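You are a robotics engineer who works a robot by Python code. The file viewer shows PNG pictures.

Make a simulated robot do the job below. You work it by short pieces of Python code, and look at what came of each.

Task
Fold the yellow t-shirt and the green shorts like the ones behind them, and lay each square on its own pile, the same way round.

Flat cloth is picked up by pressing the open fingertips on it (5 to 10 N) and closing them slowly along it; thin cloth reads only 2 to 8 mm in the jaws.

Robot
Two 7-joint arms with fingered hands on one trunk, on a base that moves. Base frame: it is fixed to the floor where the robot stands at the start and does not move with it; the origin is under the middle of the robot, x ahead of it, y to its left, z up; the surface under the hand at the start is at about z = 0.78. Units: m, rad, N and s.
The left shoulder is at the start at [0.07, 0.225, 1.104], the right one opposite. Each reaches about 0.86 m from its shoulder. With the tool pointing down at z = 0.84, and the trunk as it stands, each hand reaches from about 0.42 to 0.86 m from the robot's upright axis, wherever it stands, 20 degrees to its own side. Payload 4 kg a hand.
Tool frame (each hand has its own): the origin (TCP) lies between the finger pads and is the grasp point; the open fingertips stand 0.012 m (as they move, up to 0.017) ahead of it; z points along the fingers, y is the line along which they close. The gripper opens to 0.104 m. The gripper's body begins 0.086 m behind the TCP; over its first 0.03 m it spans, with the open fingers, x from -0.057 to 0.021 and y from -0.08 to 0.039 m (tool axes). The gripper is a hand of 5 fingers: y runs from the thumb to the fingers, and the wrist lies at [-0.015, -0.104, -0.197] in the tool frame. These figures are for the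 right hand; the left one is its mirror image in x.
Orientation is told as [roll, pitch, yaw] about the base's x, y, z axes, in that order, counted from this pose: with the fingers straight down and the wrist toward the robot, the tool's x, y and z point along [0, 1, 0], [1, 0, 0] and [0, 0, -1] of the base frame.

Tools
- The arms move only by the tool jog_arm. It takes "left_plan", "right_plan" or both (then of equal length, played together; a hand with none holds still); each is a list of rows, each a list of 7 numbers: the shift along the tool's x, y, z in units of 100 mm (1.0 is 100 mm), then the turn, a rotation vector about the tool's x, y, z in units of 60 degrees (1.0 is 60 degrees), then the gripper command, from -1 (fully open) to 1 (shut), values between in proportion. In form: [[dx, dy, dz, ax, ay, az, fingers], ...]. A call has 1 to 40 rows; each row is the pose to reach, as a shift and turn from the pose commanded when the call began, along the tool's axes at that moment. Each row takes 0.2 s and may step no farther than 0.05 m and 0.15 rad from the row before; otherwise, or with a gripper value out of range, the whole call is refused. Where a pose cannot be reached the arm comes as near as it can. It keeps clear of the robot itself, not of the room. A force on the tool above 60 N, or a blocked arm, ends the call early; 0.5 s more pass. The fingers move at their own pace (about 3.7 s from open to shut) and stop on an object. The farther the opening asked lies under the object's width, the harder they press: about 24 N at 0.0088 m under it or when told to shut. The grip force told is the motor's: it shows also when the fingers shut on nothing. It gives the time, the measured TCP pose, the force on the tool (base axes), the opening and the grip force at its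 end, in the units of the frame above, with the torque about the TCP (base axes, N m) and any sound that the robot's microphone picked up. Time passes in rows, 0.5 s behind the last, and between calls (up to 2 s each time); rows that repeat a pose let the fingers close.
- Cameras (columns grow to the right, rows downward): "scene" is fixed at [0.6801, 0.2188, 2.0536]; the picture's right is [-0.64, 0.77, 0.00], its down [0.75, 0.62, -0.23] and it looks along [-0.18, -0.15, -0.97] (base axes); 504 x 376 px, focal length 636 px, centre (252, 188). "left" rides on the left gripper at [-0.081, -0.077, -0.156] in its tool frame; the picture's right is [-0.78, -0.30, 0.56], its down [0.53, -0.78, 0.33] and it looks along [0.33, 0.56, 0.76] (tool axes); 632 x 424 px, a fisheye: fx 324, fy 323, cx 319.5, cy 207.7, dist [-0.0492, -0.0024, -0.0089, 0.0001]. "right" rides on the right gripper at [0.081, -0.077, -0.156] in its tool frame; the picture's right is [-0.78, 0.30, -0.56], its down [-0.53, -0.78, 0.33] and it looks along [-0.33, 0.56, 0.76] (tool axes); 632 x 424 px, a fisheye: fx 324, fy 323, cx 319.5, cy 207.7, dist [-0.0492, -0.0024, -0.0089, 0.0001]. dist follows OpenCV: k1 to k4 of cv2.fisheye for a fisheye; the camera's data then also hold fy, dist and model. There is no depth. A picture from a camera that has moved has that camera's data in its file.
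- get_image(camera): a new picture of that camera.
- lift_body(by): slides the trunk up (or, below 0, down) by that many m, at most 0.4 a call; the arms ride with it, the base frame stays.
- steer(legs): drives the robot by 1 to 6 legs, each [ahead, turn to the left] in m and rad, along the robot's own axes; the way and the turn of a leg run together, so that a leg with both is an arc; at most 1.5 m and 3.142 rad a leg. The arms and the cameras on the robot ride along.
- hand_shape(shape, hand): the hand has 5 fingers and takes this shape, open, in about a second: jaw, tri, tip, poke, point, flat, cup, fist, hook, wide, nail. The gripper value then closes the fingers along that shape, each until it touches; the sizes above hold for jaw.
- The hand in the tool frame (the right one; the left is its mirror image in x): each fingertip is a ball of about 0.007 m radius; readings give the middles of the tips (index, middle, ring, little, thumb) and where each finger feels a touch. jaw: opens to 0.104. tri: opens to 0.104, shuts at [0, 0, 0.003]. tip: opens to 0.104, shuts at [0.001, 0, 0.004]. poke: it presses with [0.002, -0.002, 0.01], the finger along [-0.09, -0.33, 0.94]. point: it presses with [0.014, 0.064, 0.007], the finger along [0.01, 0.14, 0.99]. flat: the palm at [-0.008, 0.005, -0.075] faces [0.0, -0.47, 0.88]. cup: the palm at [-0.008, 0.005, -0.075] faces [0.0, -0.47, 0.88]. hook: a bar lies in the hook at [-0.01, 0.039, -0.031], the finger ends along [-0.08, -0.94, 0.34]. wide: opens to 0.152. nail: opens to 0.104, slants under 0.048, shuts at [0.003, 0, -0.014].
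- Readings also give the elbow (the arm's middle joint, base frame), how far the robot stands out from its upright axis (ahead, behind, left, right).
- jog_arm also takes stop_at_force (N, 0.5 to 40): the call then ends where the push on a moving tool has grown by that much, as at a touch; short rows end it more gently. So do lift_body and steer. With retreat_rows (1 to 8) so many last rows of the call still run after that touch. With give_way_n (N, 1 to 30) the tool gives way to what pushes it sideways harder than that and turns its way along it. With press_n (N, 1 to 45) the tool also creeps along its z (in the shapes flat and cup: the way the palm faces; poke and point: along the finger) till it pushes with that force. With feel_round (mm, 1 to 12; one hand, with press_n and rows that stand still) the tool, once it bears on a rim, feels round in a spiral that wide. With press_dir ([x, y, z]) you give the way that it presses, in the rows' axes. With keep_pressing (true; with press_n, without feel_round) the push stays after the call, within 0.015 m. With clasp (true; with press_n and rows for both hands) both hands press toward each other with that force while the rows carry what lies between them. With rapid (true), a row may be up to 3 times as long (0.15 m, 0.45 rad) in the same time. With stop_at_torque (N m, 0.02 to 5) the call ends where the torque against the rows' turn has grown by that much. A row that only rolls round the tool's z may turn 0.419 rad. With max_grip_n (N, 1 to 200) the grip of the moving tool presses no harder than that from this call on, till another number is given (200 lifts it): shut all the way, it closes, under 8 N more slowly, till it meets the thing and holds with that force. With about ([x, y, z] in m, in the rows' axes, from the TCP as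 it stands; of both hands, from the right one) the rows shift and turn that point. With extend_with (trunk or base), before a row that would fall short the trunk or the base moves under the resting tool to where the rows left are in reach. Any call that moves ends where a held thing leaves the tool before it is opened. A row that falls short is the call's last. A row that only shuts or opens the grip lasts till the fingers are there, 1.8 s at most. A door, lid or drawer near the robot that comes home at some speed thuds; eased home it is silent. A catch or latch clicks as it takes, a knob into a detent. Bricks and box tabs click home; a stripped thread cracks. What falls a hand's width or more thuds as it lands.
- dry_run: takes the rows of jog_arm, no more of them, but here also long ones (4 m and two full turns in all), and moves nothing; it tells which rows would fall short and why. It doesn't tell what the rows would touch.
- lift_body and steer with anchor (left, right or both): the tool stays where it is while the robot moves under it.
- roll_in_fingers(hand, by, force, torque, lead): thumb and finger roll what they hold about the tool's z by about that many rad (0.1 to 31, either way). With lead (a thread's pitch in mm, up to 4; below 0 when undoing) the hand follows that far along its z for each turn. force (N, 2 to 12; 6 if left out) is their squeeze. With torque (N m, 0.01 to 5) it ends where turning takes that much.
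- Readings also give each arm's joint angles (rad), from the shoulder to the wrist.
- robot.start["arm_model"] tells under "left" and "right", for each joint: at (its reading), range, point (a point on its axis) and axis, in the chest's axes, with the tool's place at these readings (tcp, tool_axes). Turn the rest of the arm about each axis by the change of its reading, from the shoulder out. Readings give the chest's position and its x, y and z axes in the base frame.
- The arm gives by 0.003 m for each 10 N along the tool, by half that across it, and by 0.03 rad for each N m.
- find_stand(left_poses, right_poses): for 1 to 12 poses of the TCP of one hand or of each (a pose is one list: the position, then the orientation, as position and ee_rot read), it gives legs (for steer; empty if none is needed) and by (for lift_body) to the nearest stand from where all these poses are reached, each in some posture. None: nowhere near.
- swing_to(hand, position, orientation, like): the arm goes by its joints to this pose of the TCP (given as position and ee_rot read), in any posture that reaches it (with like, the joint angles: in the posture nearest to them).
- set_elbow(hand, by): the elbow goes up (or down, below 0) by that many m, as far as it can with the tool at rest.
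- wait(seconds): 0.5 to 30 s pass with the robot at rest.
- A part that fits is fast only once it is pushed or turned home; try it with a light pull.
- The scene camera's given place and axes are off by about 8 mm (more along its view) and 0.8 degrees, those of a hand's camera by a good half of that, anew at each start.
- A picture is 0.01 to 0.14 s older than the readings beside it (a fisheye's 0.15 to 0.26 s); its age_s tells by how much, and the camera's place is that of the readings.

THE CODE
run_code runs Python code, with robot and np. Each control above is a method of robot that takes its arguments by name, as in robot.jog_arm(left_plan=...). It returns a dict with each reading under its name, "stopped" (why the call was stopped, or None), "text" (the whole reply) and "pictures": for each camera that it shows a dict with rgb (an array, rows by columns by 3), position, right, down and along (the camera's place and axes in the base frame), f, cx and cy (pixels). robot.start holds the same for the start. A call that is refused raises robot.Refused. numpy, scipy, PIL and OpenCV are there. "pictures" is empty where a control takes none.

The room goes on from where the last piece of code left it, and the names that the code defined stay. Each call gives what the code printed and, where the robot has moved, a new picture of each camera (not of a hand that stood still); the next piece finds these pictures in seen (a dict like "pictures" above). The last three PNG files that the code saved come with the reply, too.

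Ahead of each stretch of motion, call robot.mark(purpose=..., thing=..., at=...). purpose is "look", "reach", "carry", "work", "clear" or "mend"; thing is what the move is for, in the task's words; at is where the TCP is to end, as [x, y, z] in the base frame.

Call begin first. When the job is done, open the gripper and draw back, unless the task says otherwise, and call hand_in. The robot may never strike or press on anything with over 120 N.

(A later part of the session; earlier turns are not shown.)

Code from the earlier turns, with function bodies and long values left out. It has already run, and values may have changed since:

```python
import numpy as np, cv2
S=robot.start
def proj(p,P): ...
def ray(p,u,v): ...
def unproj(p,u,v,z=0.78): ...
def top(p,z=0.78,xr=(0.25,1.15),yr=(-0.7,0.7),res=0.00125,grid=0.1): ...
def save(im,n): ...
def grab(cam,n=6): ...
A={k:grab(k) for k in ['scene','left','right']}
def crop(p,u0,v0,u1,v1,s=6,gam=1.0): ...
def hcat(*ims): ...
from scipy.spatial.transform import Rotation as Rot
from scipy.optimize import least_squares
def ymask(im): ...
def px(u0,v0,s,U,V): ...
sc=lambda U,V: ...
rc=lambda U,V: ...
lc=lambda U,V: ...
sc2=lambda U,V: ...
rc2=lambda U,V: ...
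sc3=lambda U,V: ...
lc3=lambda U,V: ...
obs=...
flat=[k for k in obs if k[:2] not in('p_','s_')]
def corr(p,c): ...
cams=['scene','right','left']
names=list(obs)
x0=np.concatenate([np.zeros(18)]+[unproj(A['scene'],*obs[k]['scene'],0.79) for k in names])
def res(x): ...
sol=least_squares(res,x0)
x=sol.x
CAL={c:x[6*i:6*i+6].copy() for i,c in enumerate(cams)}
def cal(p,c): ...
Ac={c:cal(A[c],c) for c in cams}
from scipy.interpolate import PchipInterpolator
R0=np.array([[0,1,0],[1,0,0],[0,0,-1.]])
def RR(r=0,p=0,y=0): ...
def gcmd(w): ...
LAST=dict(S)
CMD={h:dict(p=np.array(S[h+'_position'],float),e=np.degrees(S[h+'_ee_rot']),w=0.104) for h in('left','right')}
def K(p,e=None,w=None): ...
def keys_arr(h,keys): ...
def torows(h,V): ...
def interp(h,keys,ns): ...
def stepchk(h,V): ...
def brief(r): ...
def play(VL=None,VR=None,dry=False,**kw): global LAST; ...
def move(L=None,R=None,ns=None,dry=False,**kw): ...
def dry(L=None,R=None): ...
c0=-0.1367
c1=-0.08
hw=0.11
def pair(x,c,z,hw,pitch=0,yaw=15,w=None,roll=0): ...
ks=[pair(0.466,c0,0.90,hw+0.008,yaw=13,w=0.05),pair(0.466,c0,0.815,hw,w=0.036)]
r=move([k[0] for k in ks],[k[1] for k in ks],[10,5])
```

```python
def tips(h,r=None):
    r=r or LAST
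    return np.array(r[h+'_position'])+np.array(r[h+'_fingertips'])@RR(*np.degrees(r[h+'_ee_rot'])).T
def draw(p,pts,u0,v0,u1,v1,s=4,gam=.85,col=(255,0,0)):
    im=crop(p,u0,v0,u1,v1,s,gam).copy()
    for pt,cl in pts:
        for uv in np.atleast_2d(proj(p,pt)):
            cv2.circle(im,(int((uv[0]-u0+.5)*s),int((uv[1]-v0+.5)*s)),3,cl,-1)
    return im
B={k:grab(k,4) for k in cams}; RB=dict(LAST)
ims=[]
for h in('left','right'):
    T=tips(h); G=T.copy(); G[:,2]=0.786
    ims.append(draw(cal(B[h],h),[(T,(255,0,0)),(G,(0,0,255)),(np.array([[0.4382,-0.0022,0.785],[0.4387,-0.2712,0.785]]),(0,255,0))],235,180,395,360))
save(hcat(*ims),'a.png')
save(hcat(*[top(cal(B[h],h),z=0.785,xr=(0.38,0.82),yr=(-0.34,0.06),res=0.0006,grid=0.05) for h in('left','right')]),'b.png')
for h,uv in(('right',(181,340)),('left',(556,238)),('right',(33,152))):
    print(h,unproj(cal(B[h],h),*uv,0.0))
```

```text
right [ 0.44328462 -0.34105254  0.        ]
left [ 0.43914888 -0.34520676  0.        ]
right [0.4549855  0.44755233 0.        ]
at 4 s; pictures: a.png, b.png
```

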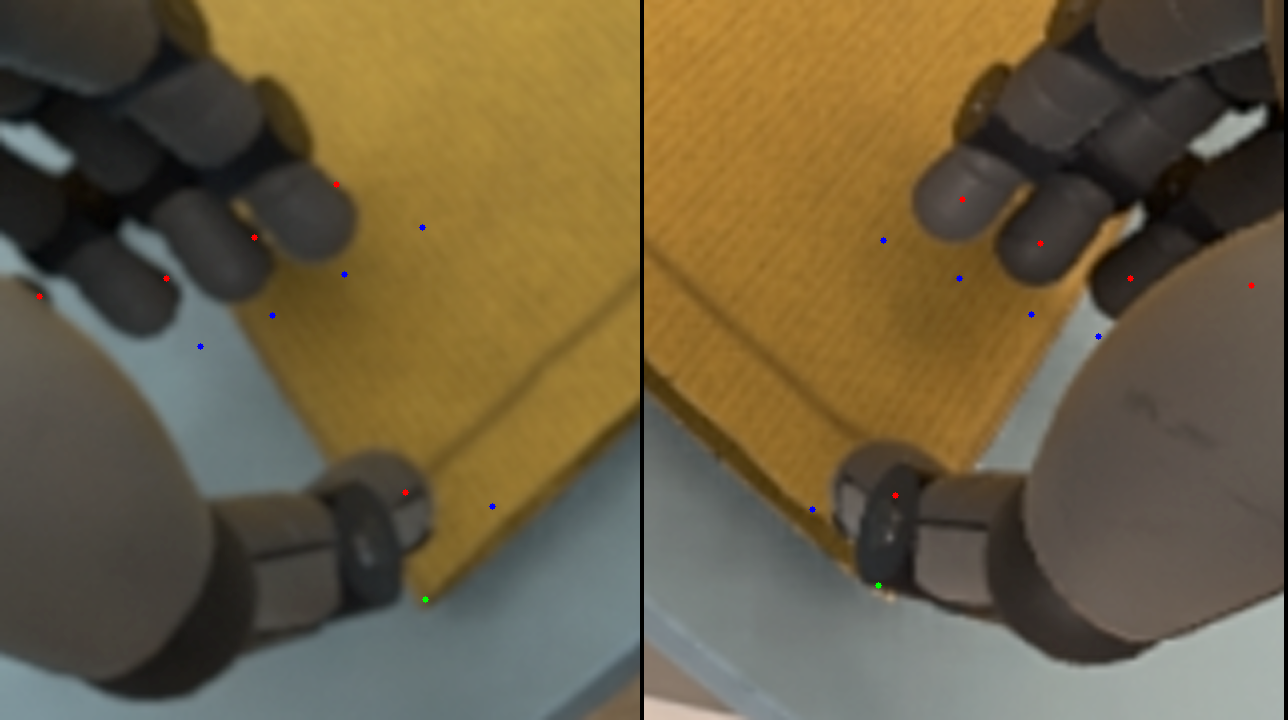

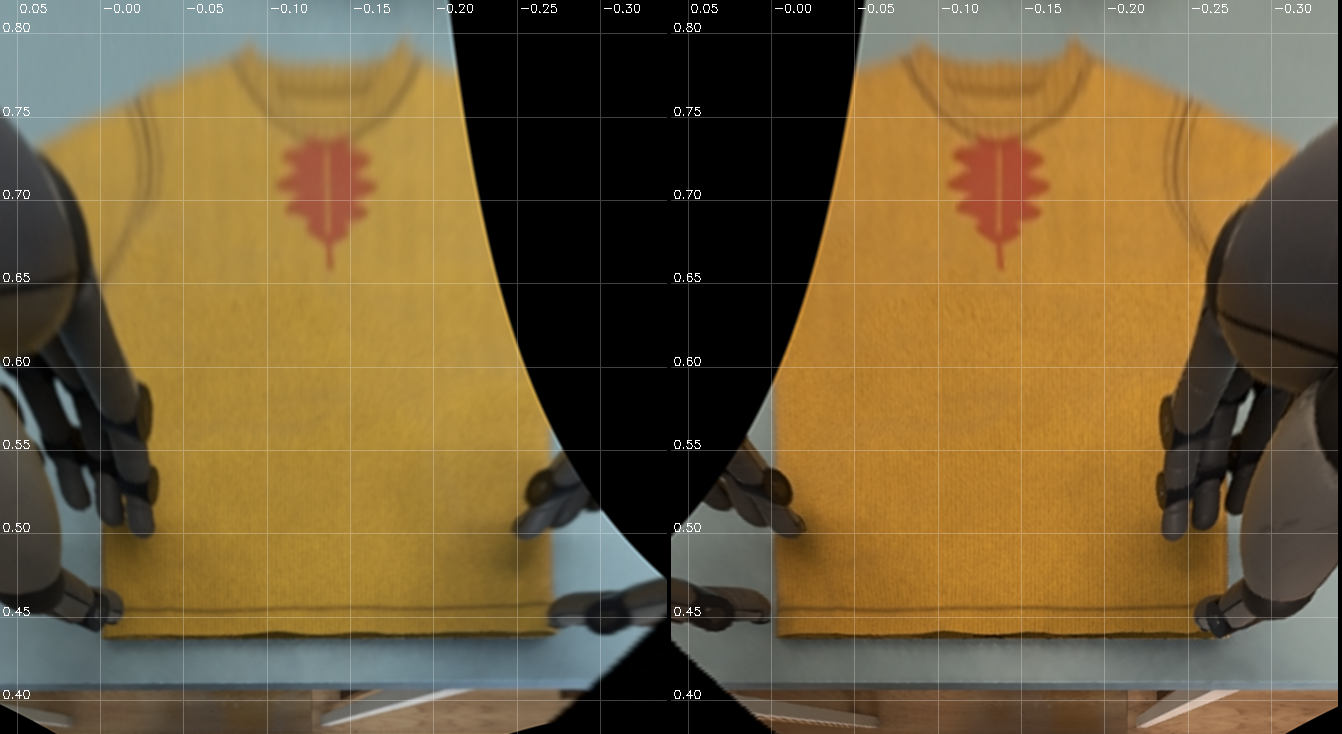

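```python
def still(h,n,w=None,dz=0,nd=1):
    c=CMD[h]; V=np.tile(np.r_[c['p'],c['e'],c['w']],(n,1))
    if w is not None: V[:,6]=np.linspace(c['w'],w,n+1)[1:]
    V[:,2]+=dz*np.minimum(np.arange(1,n+1)/nd,1)
    return V
r=play(still('left',7,dz=-0.009,nd=2),still('right',7,dz=-0.009,nd=2),press_n=7)
print(r['text']); print(tips('left').round(4),tips('right').round(4))
```

```text
t 5.4 stopped None
  left [ 0.4656 -0.0272  0.7959] [  0.1   0.  -14.8] F [1.6, 0.3, 1.6] w 0.0349 gf 0.0 elb [0.373, 0.323, 1.016]
  right [ 0.4664 -0.2461  0.7936] [ 0.1 -0.1 14.7] F [-1.2, 1.1, 6.2] w 0.0358 gf 0.0 elb [0.188, -0.53, 1.058]
   left joints allow a turn about the tool's z of: [4.014, -1.745] | right joints allow a turn about the tool's z of: [2.094, -3.665] | chest z 1.1042 base [0.0022, -0.0018, -0.0]
t: 5.4
left_position: [0.4656, -0.0272, 0.7959]
left_ee_rot: [0.002, 0.0, -0.258]
left_wrist_force: [1.6, 0.3, 1.6]
left_mean force: [1.42, 0.12, 1.83]
left_torque: [0.14, 0.38, -0.03]
left_grip_width: 0.0349
left_finger_force: 0.0
left_shape: jaw
left_fingertips: [[-0.0067, 0.0247, 0.0048], [0.0104, 0.025, 0.0034], [0.0268, 0.0258, 0.0003], [0.0438, 0.0282, -0.0121], [0.0005, -0.0258, 0.0034]]
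left_joint angles: [1.292, 0.363, -1.651, 1.99, 0.618, -1.419, 1.456]
left_elbow: [0.373, 0.323, 1.016]
right_position: [0.4664, -0.2461, 0.7936]
right_ee_rot: [0.002, -0.002, 0.257]
right_wrist_force: [-1.2, 1.1, 6.2]
right_mean force: [-0.67, 1.19, 3.75]
right_torque: [-0.25, 0.1, -0.23]
right_grip_width: 0.0358
right_finger_force: 0.0
right_shape: jaw
right_fingertips: [[0.0061, 0.0248, 0.0039], [-0.0108, 0.0251, 0.0044], [-0.0272, 0.0265, 0.0004], [-0.0434, 0.0277, -0.0125], [-0.0004, -0.0258, 0.0024]]
right_joint angles: [1.19, 1.239, -1.55, 2.201, 0.74, -0.932, 0.958]
right_elbow: [0.188, -0.53, 1.058]
left joints allow a turn about the tool's z of: [4.014, -1.745]
right joints allow a turn about the tool's z of: [2.094, -3.665]
trunk travel left (down, up): [-0.599, 0.341]
robot x, y, heading: [0.0022, -0.0018, -0.0]
stands out: [0.53, 0.27, 0.38, 0.6]
chest position: [-0.0004, 0.0001, 1.1042]
chest axes: [[1.0, -0.0001, 0.0004], [0.0001, 1.0, -0.0001], [-0.0004, 0.0001, 1.0]]
[[ 0.4878 -0.04    0.7911]
 [ 0.4924 -0.0235  0.7925]
 [ 0.4974 -0.0079  0.7957]
 [ 0.504   0.0079  0.8081]
 [ 0.4408 -0.0201  0.7925]] [[ 0.4888 -0.2339  0.7898]
 [ 0.4934 -0.2502  0.7892]
 [ 0.4989 -0.2657  0.7932]
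 [ 0.5042 -0.2811  0.8061]
 [ 0.4416 -0.253   0.7911]]
at 5 s; pictures: scene, right, left
```

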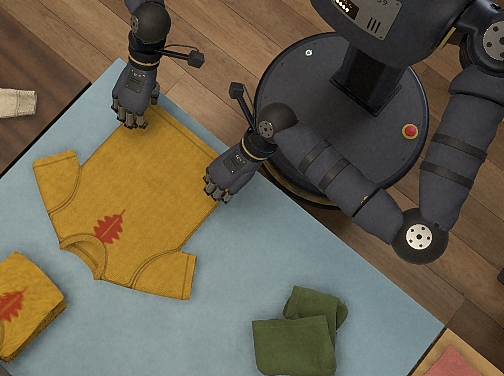

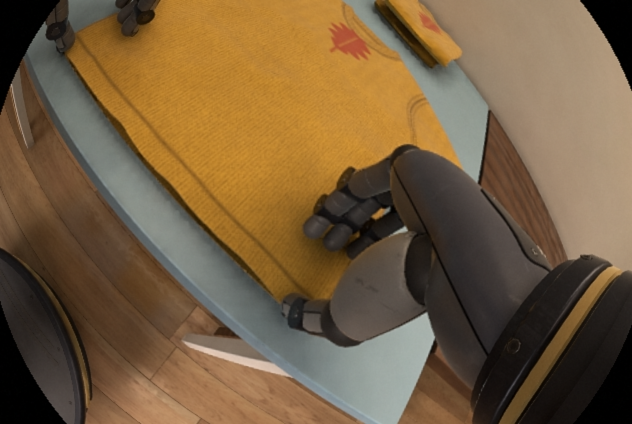

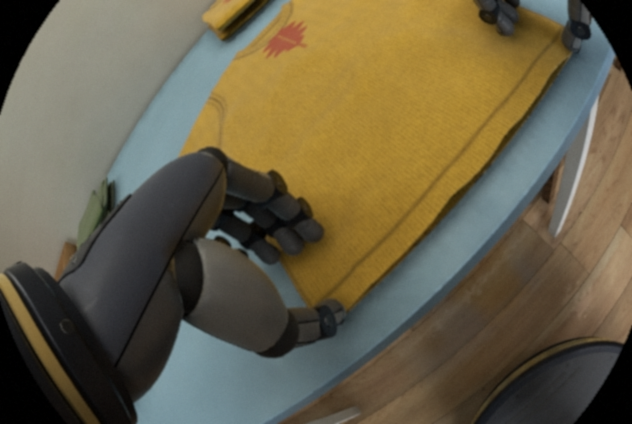

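```python
def closeV(h,n0=4,n=8,n1=2):
    c=CMD[h]; w=np.r_[np.full(n0,c['w']),np.linspace(c['w'],0,n+1)[1:],np.zeros(n1)]
    V=np.tile(np.r_[c['p'],c['e'],0],(len(w),1)); V[:,6]=w; return V
r=play(closeV('left',5),closeV('right',5),press_n=8)
print(r['text'])
def handcrops(hs=('left','right'),s=4): return hcat(*[crop(grab(h,2),225,170,405,360,s,.85) for h in hs])
save(handcrops(),'a.png')
```

```text
t 9.9 stopped None
  left [ 0.4666 -0.0263  0.7917] [ -0.1  -0.6 -14.8] F [2.0, 0.9, 7.4] w 0.0077 gf 24.1 elb [0.371, 0.325, 1.012]
  right [ 0.466  -0.2445  0.7929] [ 0.1 -0.6 14.9] F [0.0, 2.4, 9.4] w 0.0077 gf 23.8 elb [0.187, -0.531, 1.057]
   left joints allow a turn about the tool's z of: [4.014, -1.745] | right joints allow a turn about the tool's z of: [2.094, -3.665] | chest z 1.1042 base [0.0022, -0.0018, -0.0]
t: 9.9
left_position: [0.4666, -0.0263, 0.7917]
left_ee_rot: [-0.002, -0.01, -0.258]
left_wrist_force: [2.0, 0.9, 7.4]
left_mean force: [1.34, 0.52, 6.59]
left_torque: [-0.11, 0.12, -0.01]
left_grip_width: 0.0077
left_finger_force: 24.1
left_shape: jaw
left_fingertips: [[-0.0071, 0.0119, 0.004], [0.011, 0.0098, 0.0029], [0.0266, 0.0081, -0.0001], [0.0417, 0.0098, -0.0115], [-0.0009, -0.0034, 0.0003]]
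left_joint angles: [1.279, 0.367, -1.655, 1.986, 0.595, -1.408, 1.457]
left_elbow: [0.371, 0.325, 1.012]
right_position: [0.466, -0.2445, 0.7929]
right_ee_rot: [0.002, -0.01, 0.26]
right_wrist_force: [0.0, 2.4, 9.4]
right_mean force: [0.75, 1.84, 7.8]
right_torque: [-0.05, 0.15, -0.07]
right_grip_width: 0.0077
right_finger_force: 23.8
right_shape: jaw
right_fingertips: [[0.0045, 0.012, 0.004], [-0.0111, 0.012, 0.003], [-0.0266, 0.0078, -0.0004], [-0.0417, 0.0091, -0.0133], [0.0007, -0.0032, 0.0001]]
right_joint angles: [1.182, 1.239, -1.55, 2.203, 0.724, -0.922, 0.965]
right_elbow: [0.187, -0.531, 1.057]
left joints allow a turn about the tool's z of: [4.014, -1.745]
right joints allow a turn about the tool's z of: [2.094, -3.665]
trunk travel left (down, up): [-0.599, 0.341]
robot x, y, heading: [0.0022, -0.0018, -0.0]
stands out: [0.52, 0.27, 0.38, 0.6]
chest position: [-0.0012, 0.0008, 1.1042]
chest axes: [[1.0, 0.0002, 0.0013], [-0.0002, 1.0, -0.0008], [-0.0013, 0.0008, 1.0]]
at 10 s; pictures: scene, right, left, a.png
```

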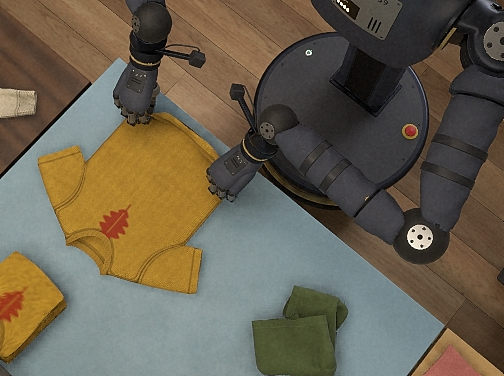

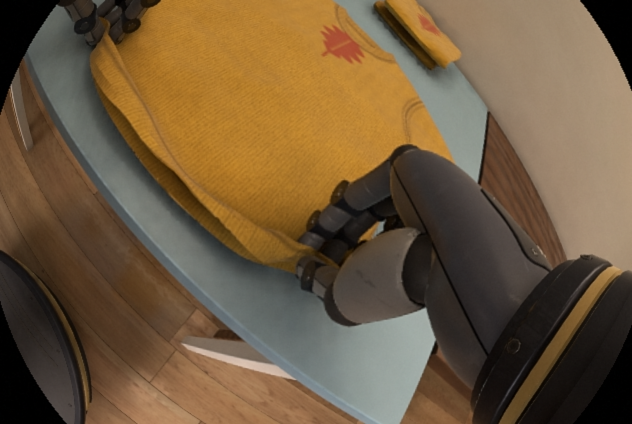

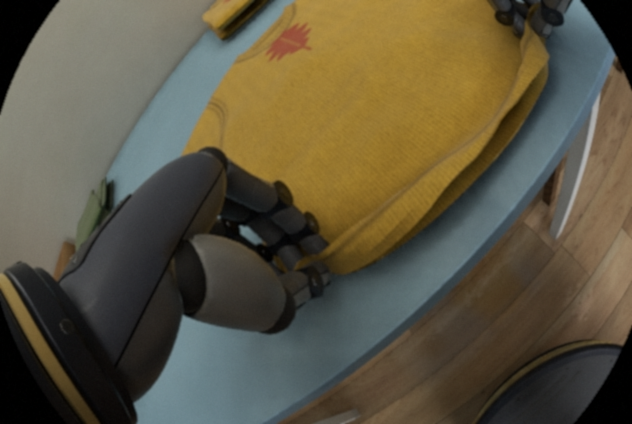

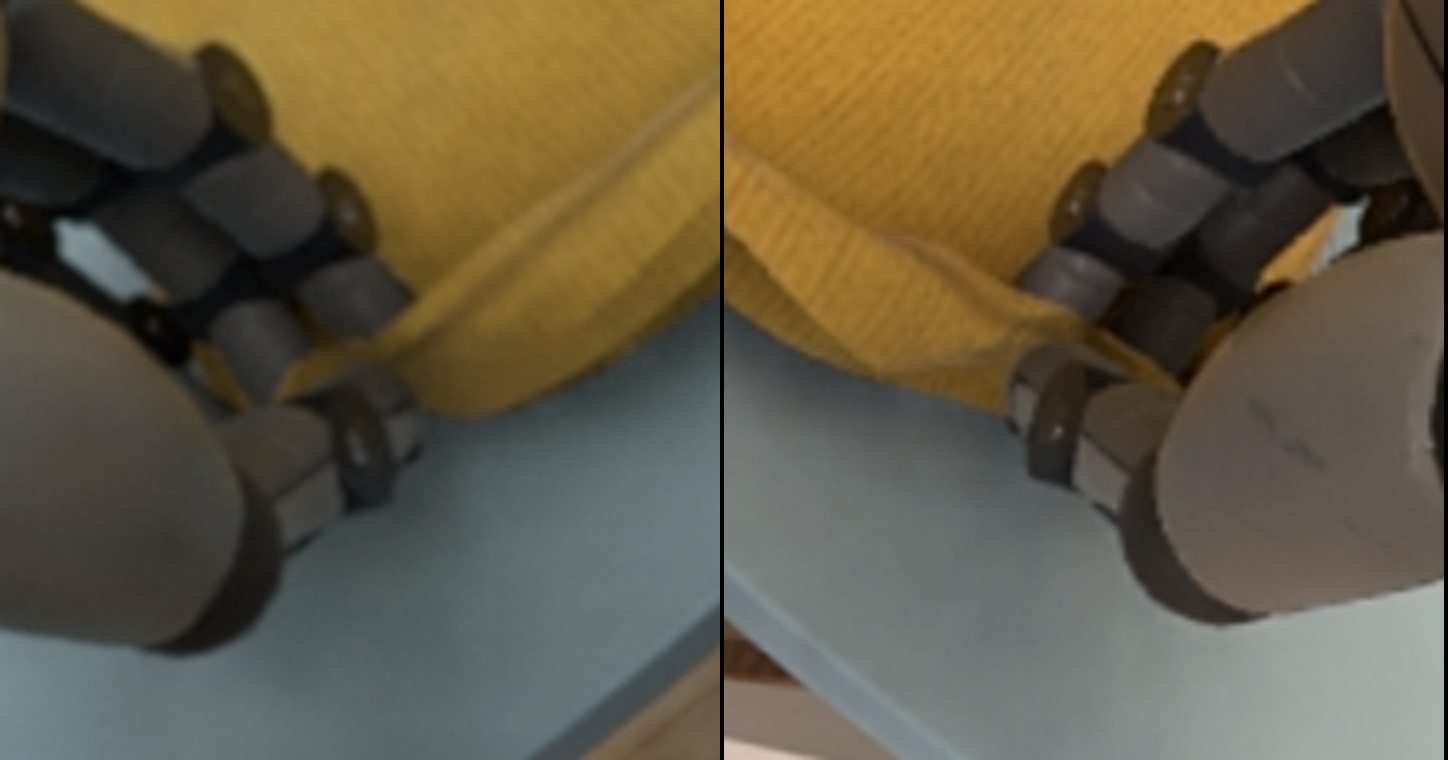

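```python
robot.mark(purpose='work',thing='yellow t-shirt',at=[0.46,c1+hw,1.125])
ks=[pair(0.47,c0+0.004,0.86,hw+0.001,-3),pair(0.47,c1-0.01,1.02,hw+0.003,-12),pair(0.46,c1,1.125,hw+0.003,-15)]
r=move([k[0] for k in ks],[k[1] for k in ks],[4,6,6])
```

```text
t 13.7 stopped None
  left [0.4593 0.0326 1.1227] [ -0.2 -14.8 -14.9] F [0.6, -1.1, -1.5] w 0.0077 gf 24.1 elb [0.353, 0.377, 1.183]
  right [ 0.4595 -0.195   1.1237] [  0.  -15.1  14.8] F [-0.8, 2.8, 0.7] w 0.0064 gf 23.6 elb [0.225, -0.513, 1.152]
   left joints allow a turn about the tool's z of: [3.84, -2.443] | right joints allow a turn about the tool's z of: [2.618, -3.665] | chest z 1.1045 base [0.0022, -0.0018, -0.0]
at 14 s; pictures: scene, right, left
```

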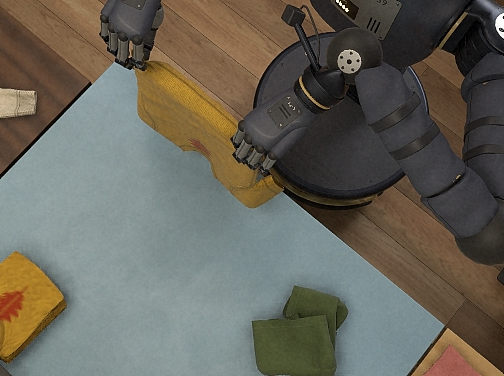

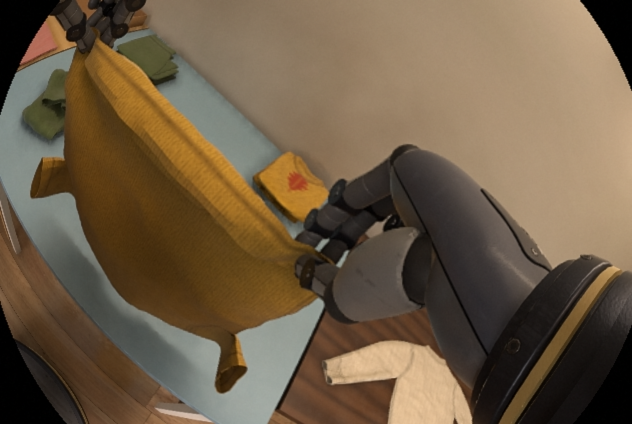

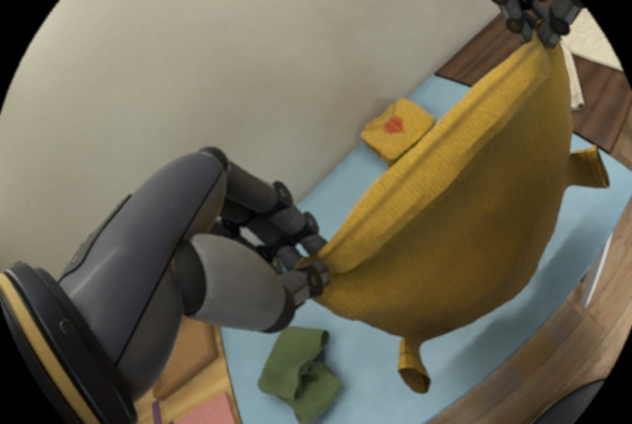

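```python
C={k:grab(k,6) for k in cams}; RC=dict(LAST)
save(hcat(crop(C['right'],105,20,190,100,8,.7),crop(C['left'],245,315,355,424,6,.7)),'a.png')
save(crop(C['scene'],110,40,300,220,5,.8),'b.png')
print(unproj(cal(C['scene'],'scene'),182,150,0.81),unproj(cal(C['scene'],'scene'),211,172,0.81))
```

```text
[ 0.48460802 -0.12780081  0.81      ] [ 0.48100707 -0.05204016  0.81      ]
at 15 s; pictures: a.png, b.png
```

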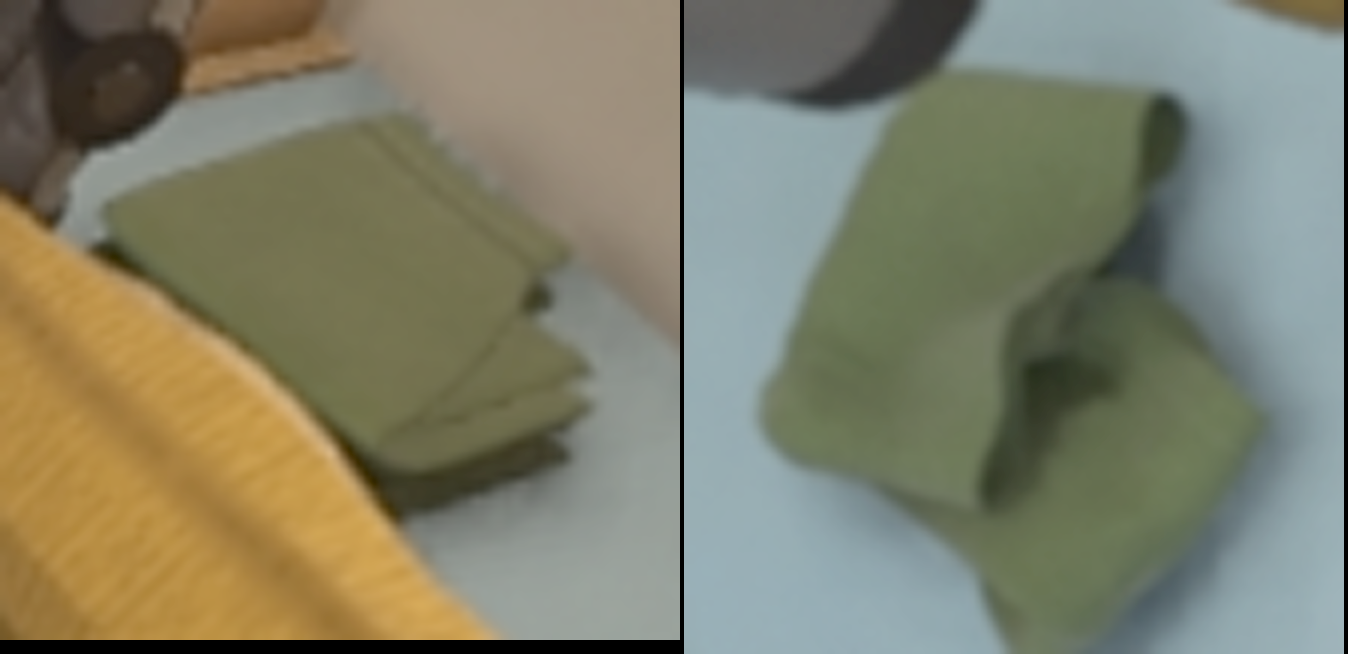

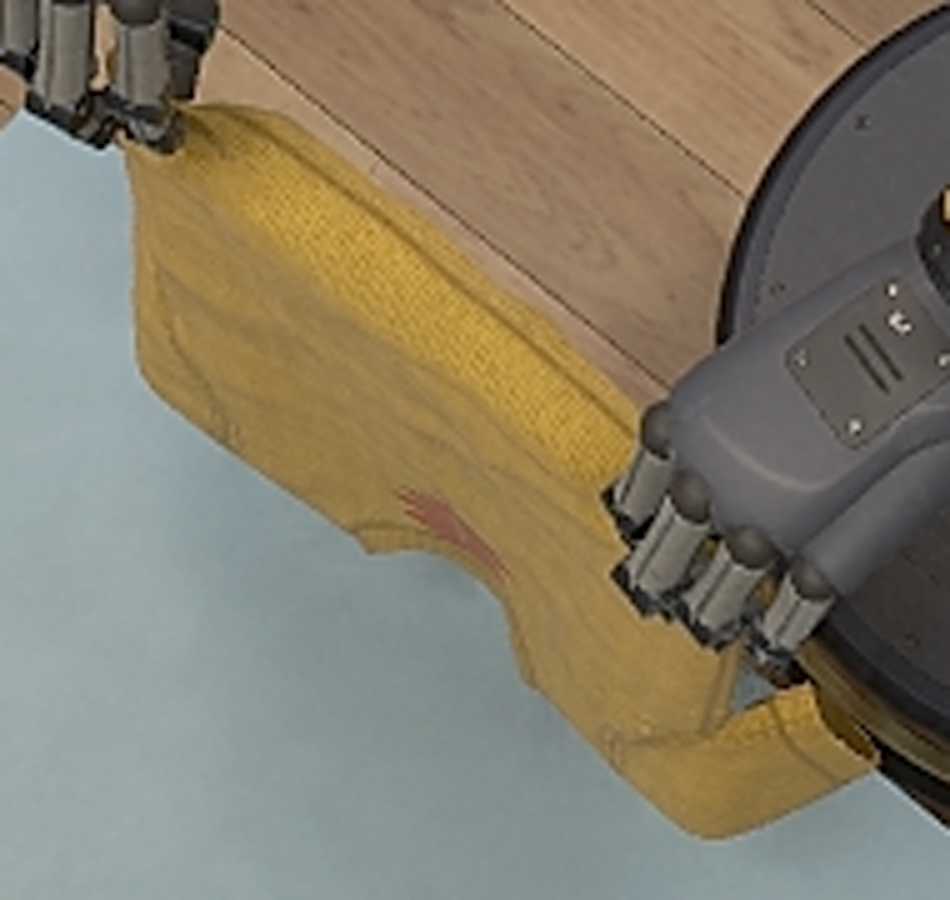

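```python
h2=hw+0.004
ks=[pair(0.43,c1,1.112,h2,-15),pair(0.485,c1,1.068,h2,-13),pair(0.56,c1,1.012,h2,-9),pair(0.645,c1,0.93,h2,-3),pair(0.72,c1,0.85,h2,3),pair(0.775,c1,0.808,h2,8)]
ns=[4,4,4,4,4,5]
rr=move([k[0] for k in ks],[k[1] for k in ks],ns,dry=True)
if 'every row is in reach' in rr['text']:
    robot.mark(purpose='work',thing='yellow t-shirt',at=[0.775,c1+h2,0.808])
    r=move([k[0] for k in ks],[k[1] for k in ks],ns)
    def stop(z=0.785,xr=(0.38,0.92),yr=(-0.36,0.24),res=0.0006,n=3,gam=0.9):
        p=cal(grab('scene',n),'scene'); im=top(p,z=z,xr=xr,yr=yr,res=res,grid=0.05); return (255*(im/255.)**gam).astype(np.uint8)
    save(stop(),'a.png')
```

```text
{'left': (np.float64(0.031), 0.028), 'right': (np.float64(0.031), 0.028)}
left hand would fall short: row 24, 25 (row 24: the arm is stretched; short by 0.012 m and 0.017 rad; no clear posture reaches the last pose from here; it does with the base 0.1 m ahead and 0.0 to the left; it does with the tool turned by [-0.14, -0.506, 0.0] rad about the base axes; with extend_with the robot looks for a place from which the rows are in reach)
left fingertips at the last pose, as now bent (base frame): [[0.784, 0.025, 0.8], [0.787, 0.042, 0.801], [0.788, 0.058, 0.805], [0.796, 0.072, 0.816], [0.771, 0.034, 0.806]]
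right fingertips at the last pose, as now bent (base frame): [[0.784, -0.187, 0.801], [0.789, -0.204, 0.801], [0.788, -0.221, 0.806], [0.795, -0.234, 0.818], [0.772, -0.195, 0.807]]
at 15 s; pictures: scene
```

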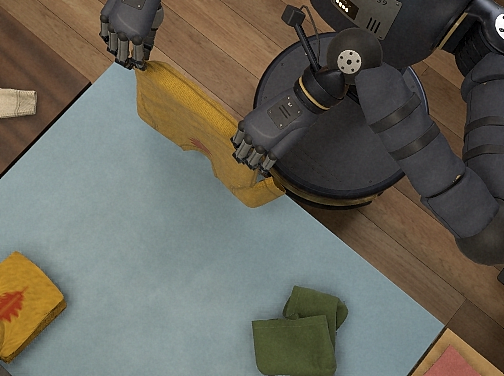

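```python
AM=S['arm_model']
def fk(h,q,full=False):
    m=AM[h]; R=np.eye(3); t=np.zeros(3); pts=[]
    for i in range(7):
        ax=np.array(m['axis'][i]); ax=ax/np.linalg.norm(ax); p=np.array(m['point'][i])
        pts.append(R@p+t)
        Ri=Rot.from_rotvec(ax*(q[i]-m['at'][i])).as_matrix()
        t=R@(p-Ri@p)+t; R=R@Ri
    P=R@np.array(m['tcp'])+t; Rt=R@np.array(m['tool_axes']).T
    return (P,Rt,np.array(pts)) if full else (P,Rt)
for h in('left','right'):
    P,Rt=fk(h,LAST[h+'_joint angles']); print(P+LAST['chest position'],LAST[h+'_position'],Rot.from_matrix(Rt@R0.T).as_euler('xyz',degrees=True).round(1))
def ik(h,p,e,chest=(0,0,1.104),hd=0,q0=None,tries=4):
    m=AM[h]; lo,hi=np.array(m['range']).T; Rb=Rot.from_euler('z',hd).as_matrix()
    pt=Rb.T@(np.array(p)-chest); Rt=Rb.T@RR(*e); best=None; rng=np.random.default_rng(0); mid=(lo+hi)/2
    for k in range(tries):
        qs=np.clip(np.array(q0 if q0 is not None else m['at'])+(rng.normal(0,.6,7) if k else 0),lo+.06,hi-.06)
        def f(q):
            P,R=fk(h,q); return np.r_[(P-pt)*100,Rot.from_matrix(R@Rt.T).as_rotvec()*20,(q-mid)/(hi-lo)*.15]
        s=least_squares(f,qs,bounds=(lo+.05,hi-.05),max_nfev=60); er=np.linalg.norm(s.fun[:6])
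        if best is None or er<best[0]: best=(er,s.x)
        if er<0.05: break
    P,R,pts=fk(h,best[1],True)
    return round(best[0],2),best[1].round(2),(Rb@pts[3]+chest).round(2)
tests=[('left',[.82,.03,.81],[0,8,-15]),('right',[.82,-.19,.81],[0,8,15]),
('left',[.80,-.19,.795],[0,0,-90]),('left',[.80,-.19,.795],[0,0,-60]),('left',[.80,-.10,.80],[-25,0,-90]),('right',[.55,-.27,.795],[0,0,90]),('right',[.55,-.27,.795],[0,0,62]),('right',[.55,-.03,.81],[-25,0,118]),('right',[.55,-.03,.81],[-25,0,90]),
('right',[.80,.03,.795],[0,0,90]),('left',[.55,.11,.795],[0,0,-90]),('left',[.55,-.13,.81],[25,0,-118]),
('left',[.49,-.02,.80],[0,0,-40]),('right',[.49,-.14,.80],[0,0,40]),
('left',[.98,-.11,.85],[0,-10,-40]),('right',[.98,-.23,.85],[0,-10,40]),('left',[.93,-.11,.85],[0,0,-90]),('right',[.93,-.23,.85],[0,0,90])]
for bx in(0,0.1,0.2):
    print('base',bx)
    for t in tests: print(' ',t,*ik(*t,chest=np.array([bx,0,1.104])))
```

```text
[0.45921676 0.03249919 1.12237944] [0.4593, 0.0326, 1.1227] [ -0.2 -14.7 -14.8]
[ 0.45937968 -0.19509126  1.12418592] [0.4595, -0.195, 1.1237] [ -0.1 -15.1  14.8]
base 0
  ('left', [0.82, 0.03, 0.81], [0, 8, -15]) 4.58 [ 1.41 -0.17 -1.45  0.13  1.35 -0.78  0.07] [0.39 0.15 1.06]
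  ('right', [0.82, -0.19, 0.81], [0, 8, 15]) 3.18 [ 1.39  0.04 -0.89  0.12  1.   -0.87 -0.24] [ 0.4  -0.22  1.06]
  ('left', [0.8, -0.19, 0.795], [0, 0, -90]) 12.37 [ 1.38 -0.35 -1.67  0.13  2.22 -0.74 -1.35] [0.37 0.09 1.04]
  ('left', [0.8, -0.19, 0.795], [0, 0, -60]) 9.58 [ 1.35 -0.35 -1.57  0.17  1.86 -0.56 -0.7 ] [0.37 0.09 1.04]
  ('left', [0.8, -0.1, 0.8], [-25, 0, -90]) 15.14 [ 1.4  -0.21 -1.64  0.13  2.32 -1.03 -1.22] [0.38 0.14 1.05]
  ('right', [0.55, -0.27, 0.795], [0, 0, 90]) 0.0 [ 1.04  0.88 -1.06  1.33  1.85 -1.35 -1.28] [ 0.27 -0.47  1.  ]
  ('right', [0.55, -0.27, 0.795], [0, 0, 62]) 0.0 [ 0.92  1.   -0.99  1.57  1.64 -1.06 -0.71] [ 0.23 -0.49  1.  ]
  ('right', [0.55, -0.03, 0.81], [-25, 0, 118]) 0.0 [ 1.05  0.55 -1.13  1.55  1.62 -1.11 -1.42] [ 0.33 -0.38  0.97]
  ('right', [0.55, -0.03, 0.81], [-25, 0, 90]) 0.0 [ 1.01  0.6  -1.18  1.78  1.13 -0.95 -0.66] [ 0.31 -0.39  0.96]
  ('right', [0.8, 0.03, 0.795], [0, 0, 90]) 8.75 [ 1.37 -0.15 -1.22  0.13  1.82 -0.99 -1.49] [ 0.39 -0.16  1.05]
  ('left', [0.55, 0.11, 0.795], [0, 0, -90]) 0.0 [ 1.15  0.65 -1.26  1.44  1.74 -1.16 -0.94] [0.32 0.41 1.  ]
  ('left', [0.55, -0.13, 0.81], [25, 0, -118]) 0.0 [ 1.15  0.16 -1.27  1.31  1.5  -1.   -1.24] [0.37 0.26 0.97]
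  ('left', [0.49, -0.02, 0.8], [0, 0, -40]) 0.0 [ 0.99  0.45 -1.24  1.91  0.71 -1.26  0.65] [0.33 0.35 0.94]
  ('right', [0.49, -0.14, 0.8], [0, 0, 40]) 0.0 [ 0.85  0.9  -1.06  2.05  0.94 -1.08  0.36] [ 0.24 -0.47  0.97]
  ('left', [0.98, -0.11, 0.85], [0, -10, -40]) 17.39 [ 1.39 -0.25 -1.48  0.13  1.73 -0.27 -0.48] [0.38 0.12 1.05]
  ('right', [0.98, -0.23, 0.85], [0, -10, 40]) 14.03 [ 1.39  0.14 -1.1   0.13  1.79 -0.5  -1.06] [ 0.4  -0.25  1.05]
  ('left', [0.93, -0.11, 0.85], [0, 0, -90]) 18.9 [ 1.44 -0.23 -1.42  0.13  2.03 -0.69 -1.45] [0.38 0.13 1.06]
  ('right', [0.93, -0.23, 0.85], [0, 0, 90]) 16.57 [ 1.44  0.16 -1.02  0.13  1.67 -0.99 -1.75] [ 0.4  -0.26  1.07]
base 0.1
  ('left', [0.82, 0.03, 0.81], [0, 8, -15]) 0.0 [ 1.21  0.03 -0.95  0.77  0.72 -1.2   0.34] [0.48 0.22 1.  ]
  ('right', [0.82, -0.19, 0.81], [0, 8, 15]) 0.0 [ 1.17  0.39 -0.97  0.96  0.93 -1.19  0.17] [ 0.46 -0.33  0.99]
  ('left', [0.8, -0.19, 0.795], [0, 0, -90]) 5.85 [ 1.37 -0.35 -1.57  0.2   2.08 -0.9  -1.23] [0.47 0.09 1.04]
  ('left', [0.8, -0.19, 0.795], [0, 0, -60]) 2.97 [ 1.36 -0.35 -1.57  0.27  1.77 -0.73 -0.56] [0.47 0.09 1.04]
  ('left', [0.8, -0.1, 0.8], [-25, 0, -90]) 8.68 [ 1.4  -0.23 -1.65  0.13  2.33 -1.23 -1.18] [0.48 0.13 1.05]
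  ('right', [0.55, -0.27, 0.795], [0, 0, 90]) 0.0 [ 0.81  1.14 -0.95  1.77  1.84 -1.23 -1.14] [ 0.29 -0.52  1.01]
  ('right', [0.55, -0.27, 0.795], [0, 0, 62]) 0.0 [ 0.63  1.25 -0.83  1.96  1.6  -0.95 -0.58] [ 0.25 -0.53  1.02]
  ('right', [0.55, -0.03, 0.81], [-25, 0, 118]) 0.0 [ 0.94  0.7  -1.15  1.96  1.47 -1.04 -1.15] [ 0.39 -0.42  0.96]
  ('right', [0.55, -0.03, 0.81], [-25, 0, 90]) 0.0 [ 0.94  0.72 -1.24  2.15  0.91 -0.99 -0.36] [ 0.39 -0.43  0.96]
  ('right', [0.8, 0.03, 0.795], [0, 0, 90]) 2.07 [ 1.37 -0.17 -1.13  0.13  1.72 -1.21 -1.43] [ 0.49 -0.15  1.05]
  ('left', [0.55, 0.11, 0.795], [0, 0, -90]) 0.0 [ 0.91  0.81 -1.07  1.88  1.55 -1.18 -0.7 ] [0.37 0.45 0.96]
  ('left', [0.55, -0.13, 0.81], [25, 0, -118]) 0.0 [ 1.08  0.26 -1.33  1.72  1.26 -0.98 -0.88] [0.46 0.29 0.96]
  ('left', [0.49, -0.02, 0.8], [0, 0, -40]) 0.0 [ 0.85  0.46 -1.26  2.23  0.53 -1.46  0.82] [0.4  0.36 0.91]
  ('right', [0.49, -0.14, 0.8], [0, 0, 40]) 0.0 [ 0.75  1.06 -1.1   2.39  0.77 -1.1   0.59] [ 0.3  -0.5   0.98]
  ('left', [0.98, -0.11, 0.85], [0, -10, -40]) 9.22 [ 1.4  -0.27 -1.43  0.13  1.68 -0.42 -0.46] [0.48 0.12 1.05]
  ('right', [0.98, -0.23, 0.85], [0, -10, 40]) 6.23 [ 1.41  0.18 -1.1   0.13  1.8  -0.73 -1.06] [ 0.49 -0.27  1.06]
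  ('left', [0.93, -0.11, 0.85], [0, 0, -90]) 11.75 [ 1.49 -0.25 -2.    0.13  2.62 -0.85 -1.42] [0.48 0.13 1.07]
  ('right', [0.93, -0.23, 0.85], [0, 0, 90]) 9.64 [ 1.46  0.19 -1.05  0.13  1.69 -1.23 -1.72] [ 0.5  -0.27  1.08]
base 0.2
  ('left', [0.82, 0.03, 0.81], [0, 8, -15]) 0.0 [ 1.14  0.31 -1.18  1.41  0.79 -1.35  0.73] [0.56 0.31 0.98]
  ('right', [0.82, -0.19, 0.81], [0, 8, 15]) 0.0 [ 1.12  0.69 -1.16  1.54  0.98 -1.22  0.52] [ 0.51 -0.42  1.  ]
  ('left', [0.8, -0.19, 0.795], [0, 0, -90]) 0.01 [ 1.3  -0.35 -1.22  0.35  1.62 -1.11 -1.05] [0.56 0.09 1.03]
  ('left', [0.8, -0.19, 0.795], [0, 0, -60]) 0.0 [ 1.19 -0.16 -1.26  0.89  1.1  -0.96 -0.09] [0.57 0.16 0.99]
  ('left', [0.8, -0.1, 0.8], [-25, 0, -90]) 2.43 [ 1.36 -0.27 -1.46  0.13  2.13 -1.42 -1.13] [0.58 0.12 1.04]
  ('right', [0.55, -0.27, 0.795], [0, 0, 90]) 0.0 [ 0.43  1.39 -0.72  2.12  1.86 -1.06 -1.1 ] [ 0.31 -0.55  1.05]
  ('right', [0.55, -0.27, 0.795], [0, 0, 62]) 0.0 [ 0.38  1.57 -0.81  2.28  1.61 -0.65 -0.53] [ 0.29 -0.56  1.1 ]
  ('right', [0.55, -0.03, 0.81], [-25, 0, 118]) 0.0 [ 0.9   0.82 -1.25  2.3   1.25 -0.96 -0.87] [ 0.46 -0.45  0.96]
  ('right', [0.55, -0.03, 0.81], [-25, 0, 90]) 0.0 [ 0.82  0.76 -1.29  2.46  0.65 -1.13 -0.12] [ 0.46 -0.44  0.94]
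  ('right', [0.8, 0.03, 0.795], [0, 0, 90]) 0.0 [ 1.23  0.22 -1.3   1.03  1.69 -1.13 -0.91] [ 0.58 -0.28  1.  ]
  ('left', [0.55, 0.11, 0.795], [0, 0, -90]) 0.0 [ 0.78  0.97 -1.08  2.24  1.42 -1.09 -0.49] [0.42 0.49 0.97]
  ('left', [0.55, -0.13, 0.81], [25, 0, -118]) 0.0 [ 1.08  0.3  -1.47  2.04  1.01 -0.97 -0.5 ] [0.55 0.3  0.96]
  ('left', [0.49, -0.02, 0.8], [0, 0, -40]) 0.27 [ 0.47  0.33 -1.18  2.46  0.21 -1.76  0.7 ] [0.42 0.31 0.82]
  ('right', [0.49, -0.14, 0.8], [0, 0, 40]) 5.19 [ 1.79  1.05 -2.38  2.46  0.68 -0.63  1.05] [ 0.45 -0.5   1.13]
  ('left', [0.98, -0.11, 0.85], [0, -10, -40]) 1.67 [ 1.41 -0.31 -1.22  0.13  1.46 -0.64 -0.42] [0.58 0.11 1.06]
  ('right', [0.98, -0.23, 0.85], [0, -10, 40]) 0.0 [ 1.25  0.34 -0.71  0.53  1.34 -1.02 -0.82] [ 0.57 -0.32  1.02]
  ('left', [0.93, -0.11, 0.85], [0, 0, -90]) 5.06 [ 1.48 -0.27 -1.71  0.13  2.29 -1.07 -1.33] [0.58 0.12 1.07]
  ('right', [0.93, -0.23, 0.85], [0, 0, 90]) 3.01 [ 1.45  0.21 -0.94  0.13  1.59 -1.49 -1.7 ] [ 0.6  -0.28  1.08]
at 15 s; pictures: none, as the robot has not moved
```

```python
c=-0.06
tests=[('right',[.795,c-.11,.795],[0,0,90]),('right',[.795,c-.01,.80],[-20,0,90]),('left',[.555,c-.185,.795],[0,0,-90]),('left',[.555,c-.185,.795],[0,0,-62]),('left',[.555,c+.04,.81],[-20,0,-90]),('left',[.555,c+.04,.81],[-20,0,-118]),
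('left',[.795,c+.11,.795],[0,0,-90]),('left',[.795,c+.01,.80],[20,0,-90]),('right',[.555,c+.185,.795],[0,0,90]),('right',[.555,c+.185,.795],[0,0,62]),('right',[.555,c-.04,.81],[20,0,90]),('right',[.555,c-.04,.81],[20,0,118]),
('left',[.50,c+.06,.80],[0,0,-60]),('right',[.50,c-.06,.80],[0,0,60]),('left',[.50,c+.06,.80],[0,0,-90]),('right',[.50,c-.06,.80],[0,0,90])]
def ik2(h,p,e,**k):
    # e given as lean about x, lean about y (base axes) applied after the yaw
    R=Rot.from_euler('xy',e[:2],degrees=True)*Rot.from_euler('z',e[2],degrees=True)
    return ik(h,p,R.as_euler('xyz',degrees=True),**k)
for bx in(0.12,0.16):
    print('base',bx)
    for t in tests: print(' ',t[0],np.round(t[1],3),t[2],*ik2(*t,chest=np.array([bx,0,1.104])))
```

```text
base 0.12
  right [ 0.795 -0.17   0.795] [0, 0, 90] 0.0 [ 1.24  0.25 -0.83  0.46  1.5  -1.49 -1.5 ] [ 0.5  -0.29  1.01]
  right [ 0.795 -0.07   0.8  ] [-20, 0, 90] 0.0 [ 1.31 -0.1  -0.67  0.33  0.91 -1.49 -1.28] [ 0.51 -0.18  1.04]
  left [ 0.555 -0.245  0.795] [0, 0, -90] 0.0 [ 1.07 -0.16 -1.29  1.27  1.15 -1.11 -0.29] [0.48 0.15 0.95]
  left [ 0.555 -0.245  0.795] [0, 0, -62] 0.0 [ 1.01 -0.15 -1.32  1.44  0.73 -1.18  0.39] [0.47 0.16 0.94]
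  left [ 0.555 -0.02   0.81 ] [-20, 0, -90] 0.0 [ 0.82  0.62 -1.07  1.86  1.58 -0.89 -0.7 ] [0.4  0.4  0.92]
  left [ 0.555 -0.02   0.81 ] [-20, 0, -118] 0.0 [ 1.    0.55 -1.21  1.67  1.91 -1.09 -1.28] [0.44 0.38 0.95]
  left [0.795 0.05  0.795] [0, 0, -90] 0.0 [ 1.24  0.03 -0.75  0.42  1.34 -1.41 -1.37] [0.51 0.22 1.01]
  left [ 0.795 -0.05   0.8  ] [20, 0, -90] 2.05 [ 1.42 -0.31 -1.43  0.13  1.64 -1.26 -1.19] [0.49 0.1  1.06]
  right [0.555 0.125 0.795] [0, 0, 90] 0.0 [ 1.07  0.21 -1.31  1.64  1.25 -1.11 -0.27] [ 0.48 -0.27  0.95]
  right [0.555 0.125 0.795] [0, 0, 62] 0.0 [ 1.02  0.21 -1.33  1.8   0.81 -1.18  0.41] [ 0.47 -0.28  0.94]
  right [ 0.555 -0.1    0.81 ] [20, 0, 90] 0.0 [ 0.78  0.93 -1.02  1.89  1.92 -0.92 -1.03] [ 0.35 -0.48  0.96]
  right [ 0.555 -0.1    0.81 ] [20, 0, 118] 0.0 [ 0.88  0.8  -1.04  1.71  2.02 -1.26 -1.47] [ 0.38 -0.45  0.96]
  left [0.5 0.  0.8] [0, 0, -60] 0.0 [ 0.91  0.61 -1.27  2.23  0.81 -1.21  0.45] [0.42 0.4  0.94]
  right [ 0.5  -0.12  0.8 ] [0, 0, 60] 0.0 [ 0.73  1.01 -1.05  2.33  1.04 -1.05  0.14] [ 0.32 -0.5   0.97]
  left [0.5 0.  0.8] [0, 0, -90] 0.0 [ 0.99  0.62 -1.28  2.06  1.28 -1.1  -0.25] [0.43 0.4  0.96]
  right [ 0.5  -0.12  0.8 ] [0, 0, 90] 0.0 [ 0.8   0.95 -1.03  2.14  1.49 -1.13 -0.58] [ 0.35 -0.48  0.97]
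base 0.16
  right [ 0.795 -0.17   0.795] [0, 0, 90] 0.0 [ 1.16  0.47 -1.04  0.91  1.7  -1.39 -1.29] [ 0.51 -0.36  0.99]
  right [ 0.795 -0.07   0.8  ] [-20, 0, 90] 0.0 [ 1.29  0.18 -1.23  0.85  1.42 -1.43 -0.96] [ 0.55 -0.27  1.02]
  left [ 0.555 -0.245  0.795] [0, 0, -90] 0.0 [ 1.06 -0.13 -1.36  1.42  1.1  -1.1  -0.14] [0.51 0.16 0.95]
  left [ 0.555 -0.245  0.795] [0, 0, -62] 0.0 [ 1.09 -0.13 -1.46  1.56  0.74 -1.17  0.59] [0.52 0.16 0.96]
  left [ 0.555 -0.02   0.81 ] [-20, 0, -90] 0.0 [ 0.79  0.68 -1.11  2.01  1.49 -0.84 -0.59] [0.43 0.42 0.92]
  left [ 0.555 -0.02   0.81 ] [-20, 0, -118] 0.0 [ 0.84  0.56 -1.07  1.83  1.75 -1.14 -1.16] [0.45 0.39 0.92]
  left [0.795 0.05  0.795] [0, 0, -90] 0.0 [ 1.23  0.28 -1.21  0.89  1.73 -1.24 -1.12] [0.54 0.3  1.  ]
  left [ 0.795 -0.05   0.8  ] [20, 0, -90] 0.0 [ 1.29 -0.25 -0.87  0.4   1.02 -1.44 -1.04] [0.54 0.13 1.03]
  right [0.555 0.125 0.795] [0, 0, 90] 0.0 [ 1.07  0.23 -1.37  1.78  1.18 -1.1  -0.13] [ 0.52 -0.28  0.95]
  right [0.555 0.125 0.795] [0, 0, 62] 0.0 [ 1.09  0.24 -1.46  1.93  0.78 -1.17  0.6 ] [ 0.52 -0.28  0.96]
  right [ 0.555 -0.1    0.81 ] [20, 0, 90] 0.0 [ 0.61  0.97 -0.87  2.03  1.82 -0.93 -0.95] [ 0.35 -0.49  0.95]
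  right [ 0.555 -0.1    0.81 ] [20, 0, 118] 0.0 [ 0.8   0.88 -1.01  1.87  1.99 -1.21 -1.42] [ 0.4  -0.47  0.96]
  left [0.5 0.  0.8] [0, 0, -60] 0.0 [ 0.86  0.62 -1.29  2.35  0.72 -1.28  0.54] [0.45 0.4  0.93]
  right [ 0.5  -0.12  0.8 ] [0, 0, 60] 0.0 [ 0.67  1.07 -1.06  2.45  0.95 -1.04  0.23] [ 0.35 -0.51  0.97]
  left [0.5 0.  0.8] [0, 0, -90] 0.0 [ 0.98  0.64 -1.32  2.2   1.2  -1.1  -0.13] [0.46 0.41 0.95]
  right [ 0.5  -0.12  0.8 ] [0, 0, 90] 0.0 [ 0.76  1.02 -1.05  2.28  1.43 -1.09 -0.5 ] [ 0.37 -0.5   0.97]
at 15 s; pictures: none, as the robot has not moved
```

```python
c1=-0.06
def stop(z=0.785,xr=(0.38,0.92),yr=(-0.36,0.24),res=0.0006,n=3,gam=0.9):
    p=cal(grab('scene',n),'scene'); im=top(p,z=z,xr=xr,yr=yr,res=res,grid=0.05); return (255*(im/255.)**gam).astype(np.uint8)
def sync(r):
    global LAST
    LAST=r
    for h in CMD: CMD[h]['p']=np.array(r[h+'_position']); CMD[h]['e']=np.degrees(r[h+'_ee_rot'])
    brief(r)
ks=[pair(0.43,c1,1.112,h2,-15),pair(0.485,c1,1.068,h2,-13),pair(0.56,c1,1.012,h2,-9),pair(0.645,c1,0.93,h2,-3)]
robot.mark(purpose='work',thing='yellow t-shirt',at=[0.775,c1+h2,0.808])
r=move([k[0] for k in ks],[k[1] for k in ks],[4,4,4,5])
r=robot.steer(legs=[[0.15,0]],anchor='both'); sync(r)
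save(stop(),'a.png')
```

```text
t 19.0 stopped None
  left [0.6449 0.0538 0.9265] [  0.1  -3.  -14.8] F [-0.1, -1.0, 1.6] w 0.0074 gf 23.8 elb [0.372, 0.357, 1.078]
  right [ 0.6446 -0.1758  0.9286] [ 0.1 -2.9 15. ] F [-2.0, 1.2, -0.4] w 0.0064 gf 24.1 elb [0.321, -0.439, 1.084]
   left joints allow a turn about the tool's z of: [1.745, -2.094] | right joints allow a turn about the tool's z of: [2.443, -1.92] | chest z 1.1047 base [0.0022, -0.0018, -0.0]
t 22.7 stopped None
  left [0.6434 0.0539 0.9271] [  0.1  -3.1 -14.9] F [2.7, -0.4, 0.7] w 0.0074 gf 23.6 elb [0.496, 0.402, 1.073]
  right [ 0.6433 -0.1761  0.9284] [ 0.1 -3.  14.9] F [-1.4, 2.1, -0.3] w 0.0064 gf 23.9 elb [0.403, -0.499, 1.086]
    | chest z 1.1048 base [0.1488, -0.0021, 0.0]
at 23 s; pictures: scene, right, left, a.png
```

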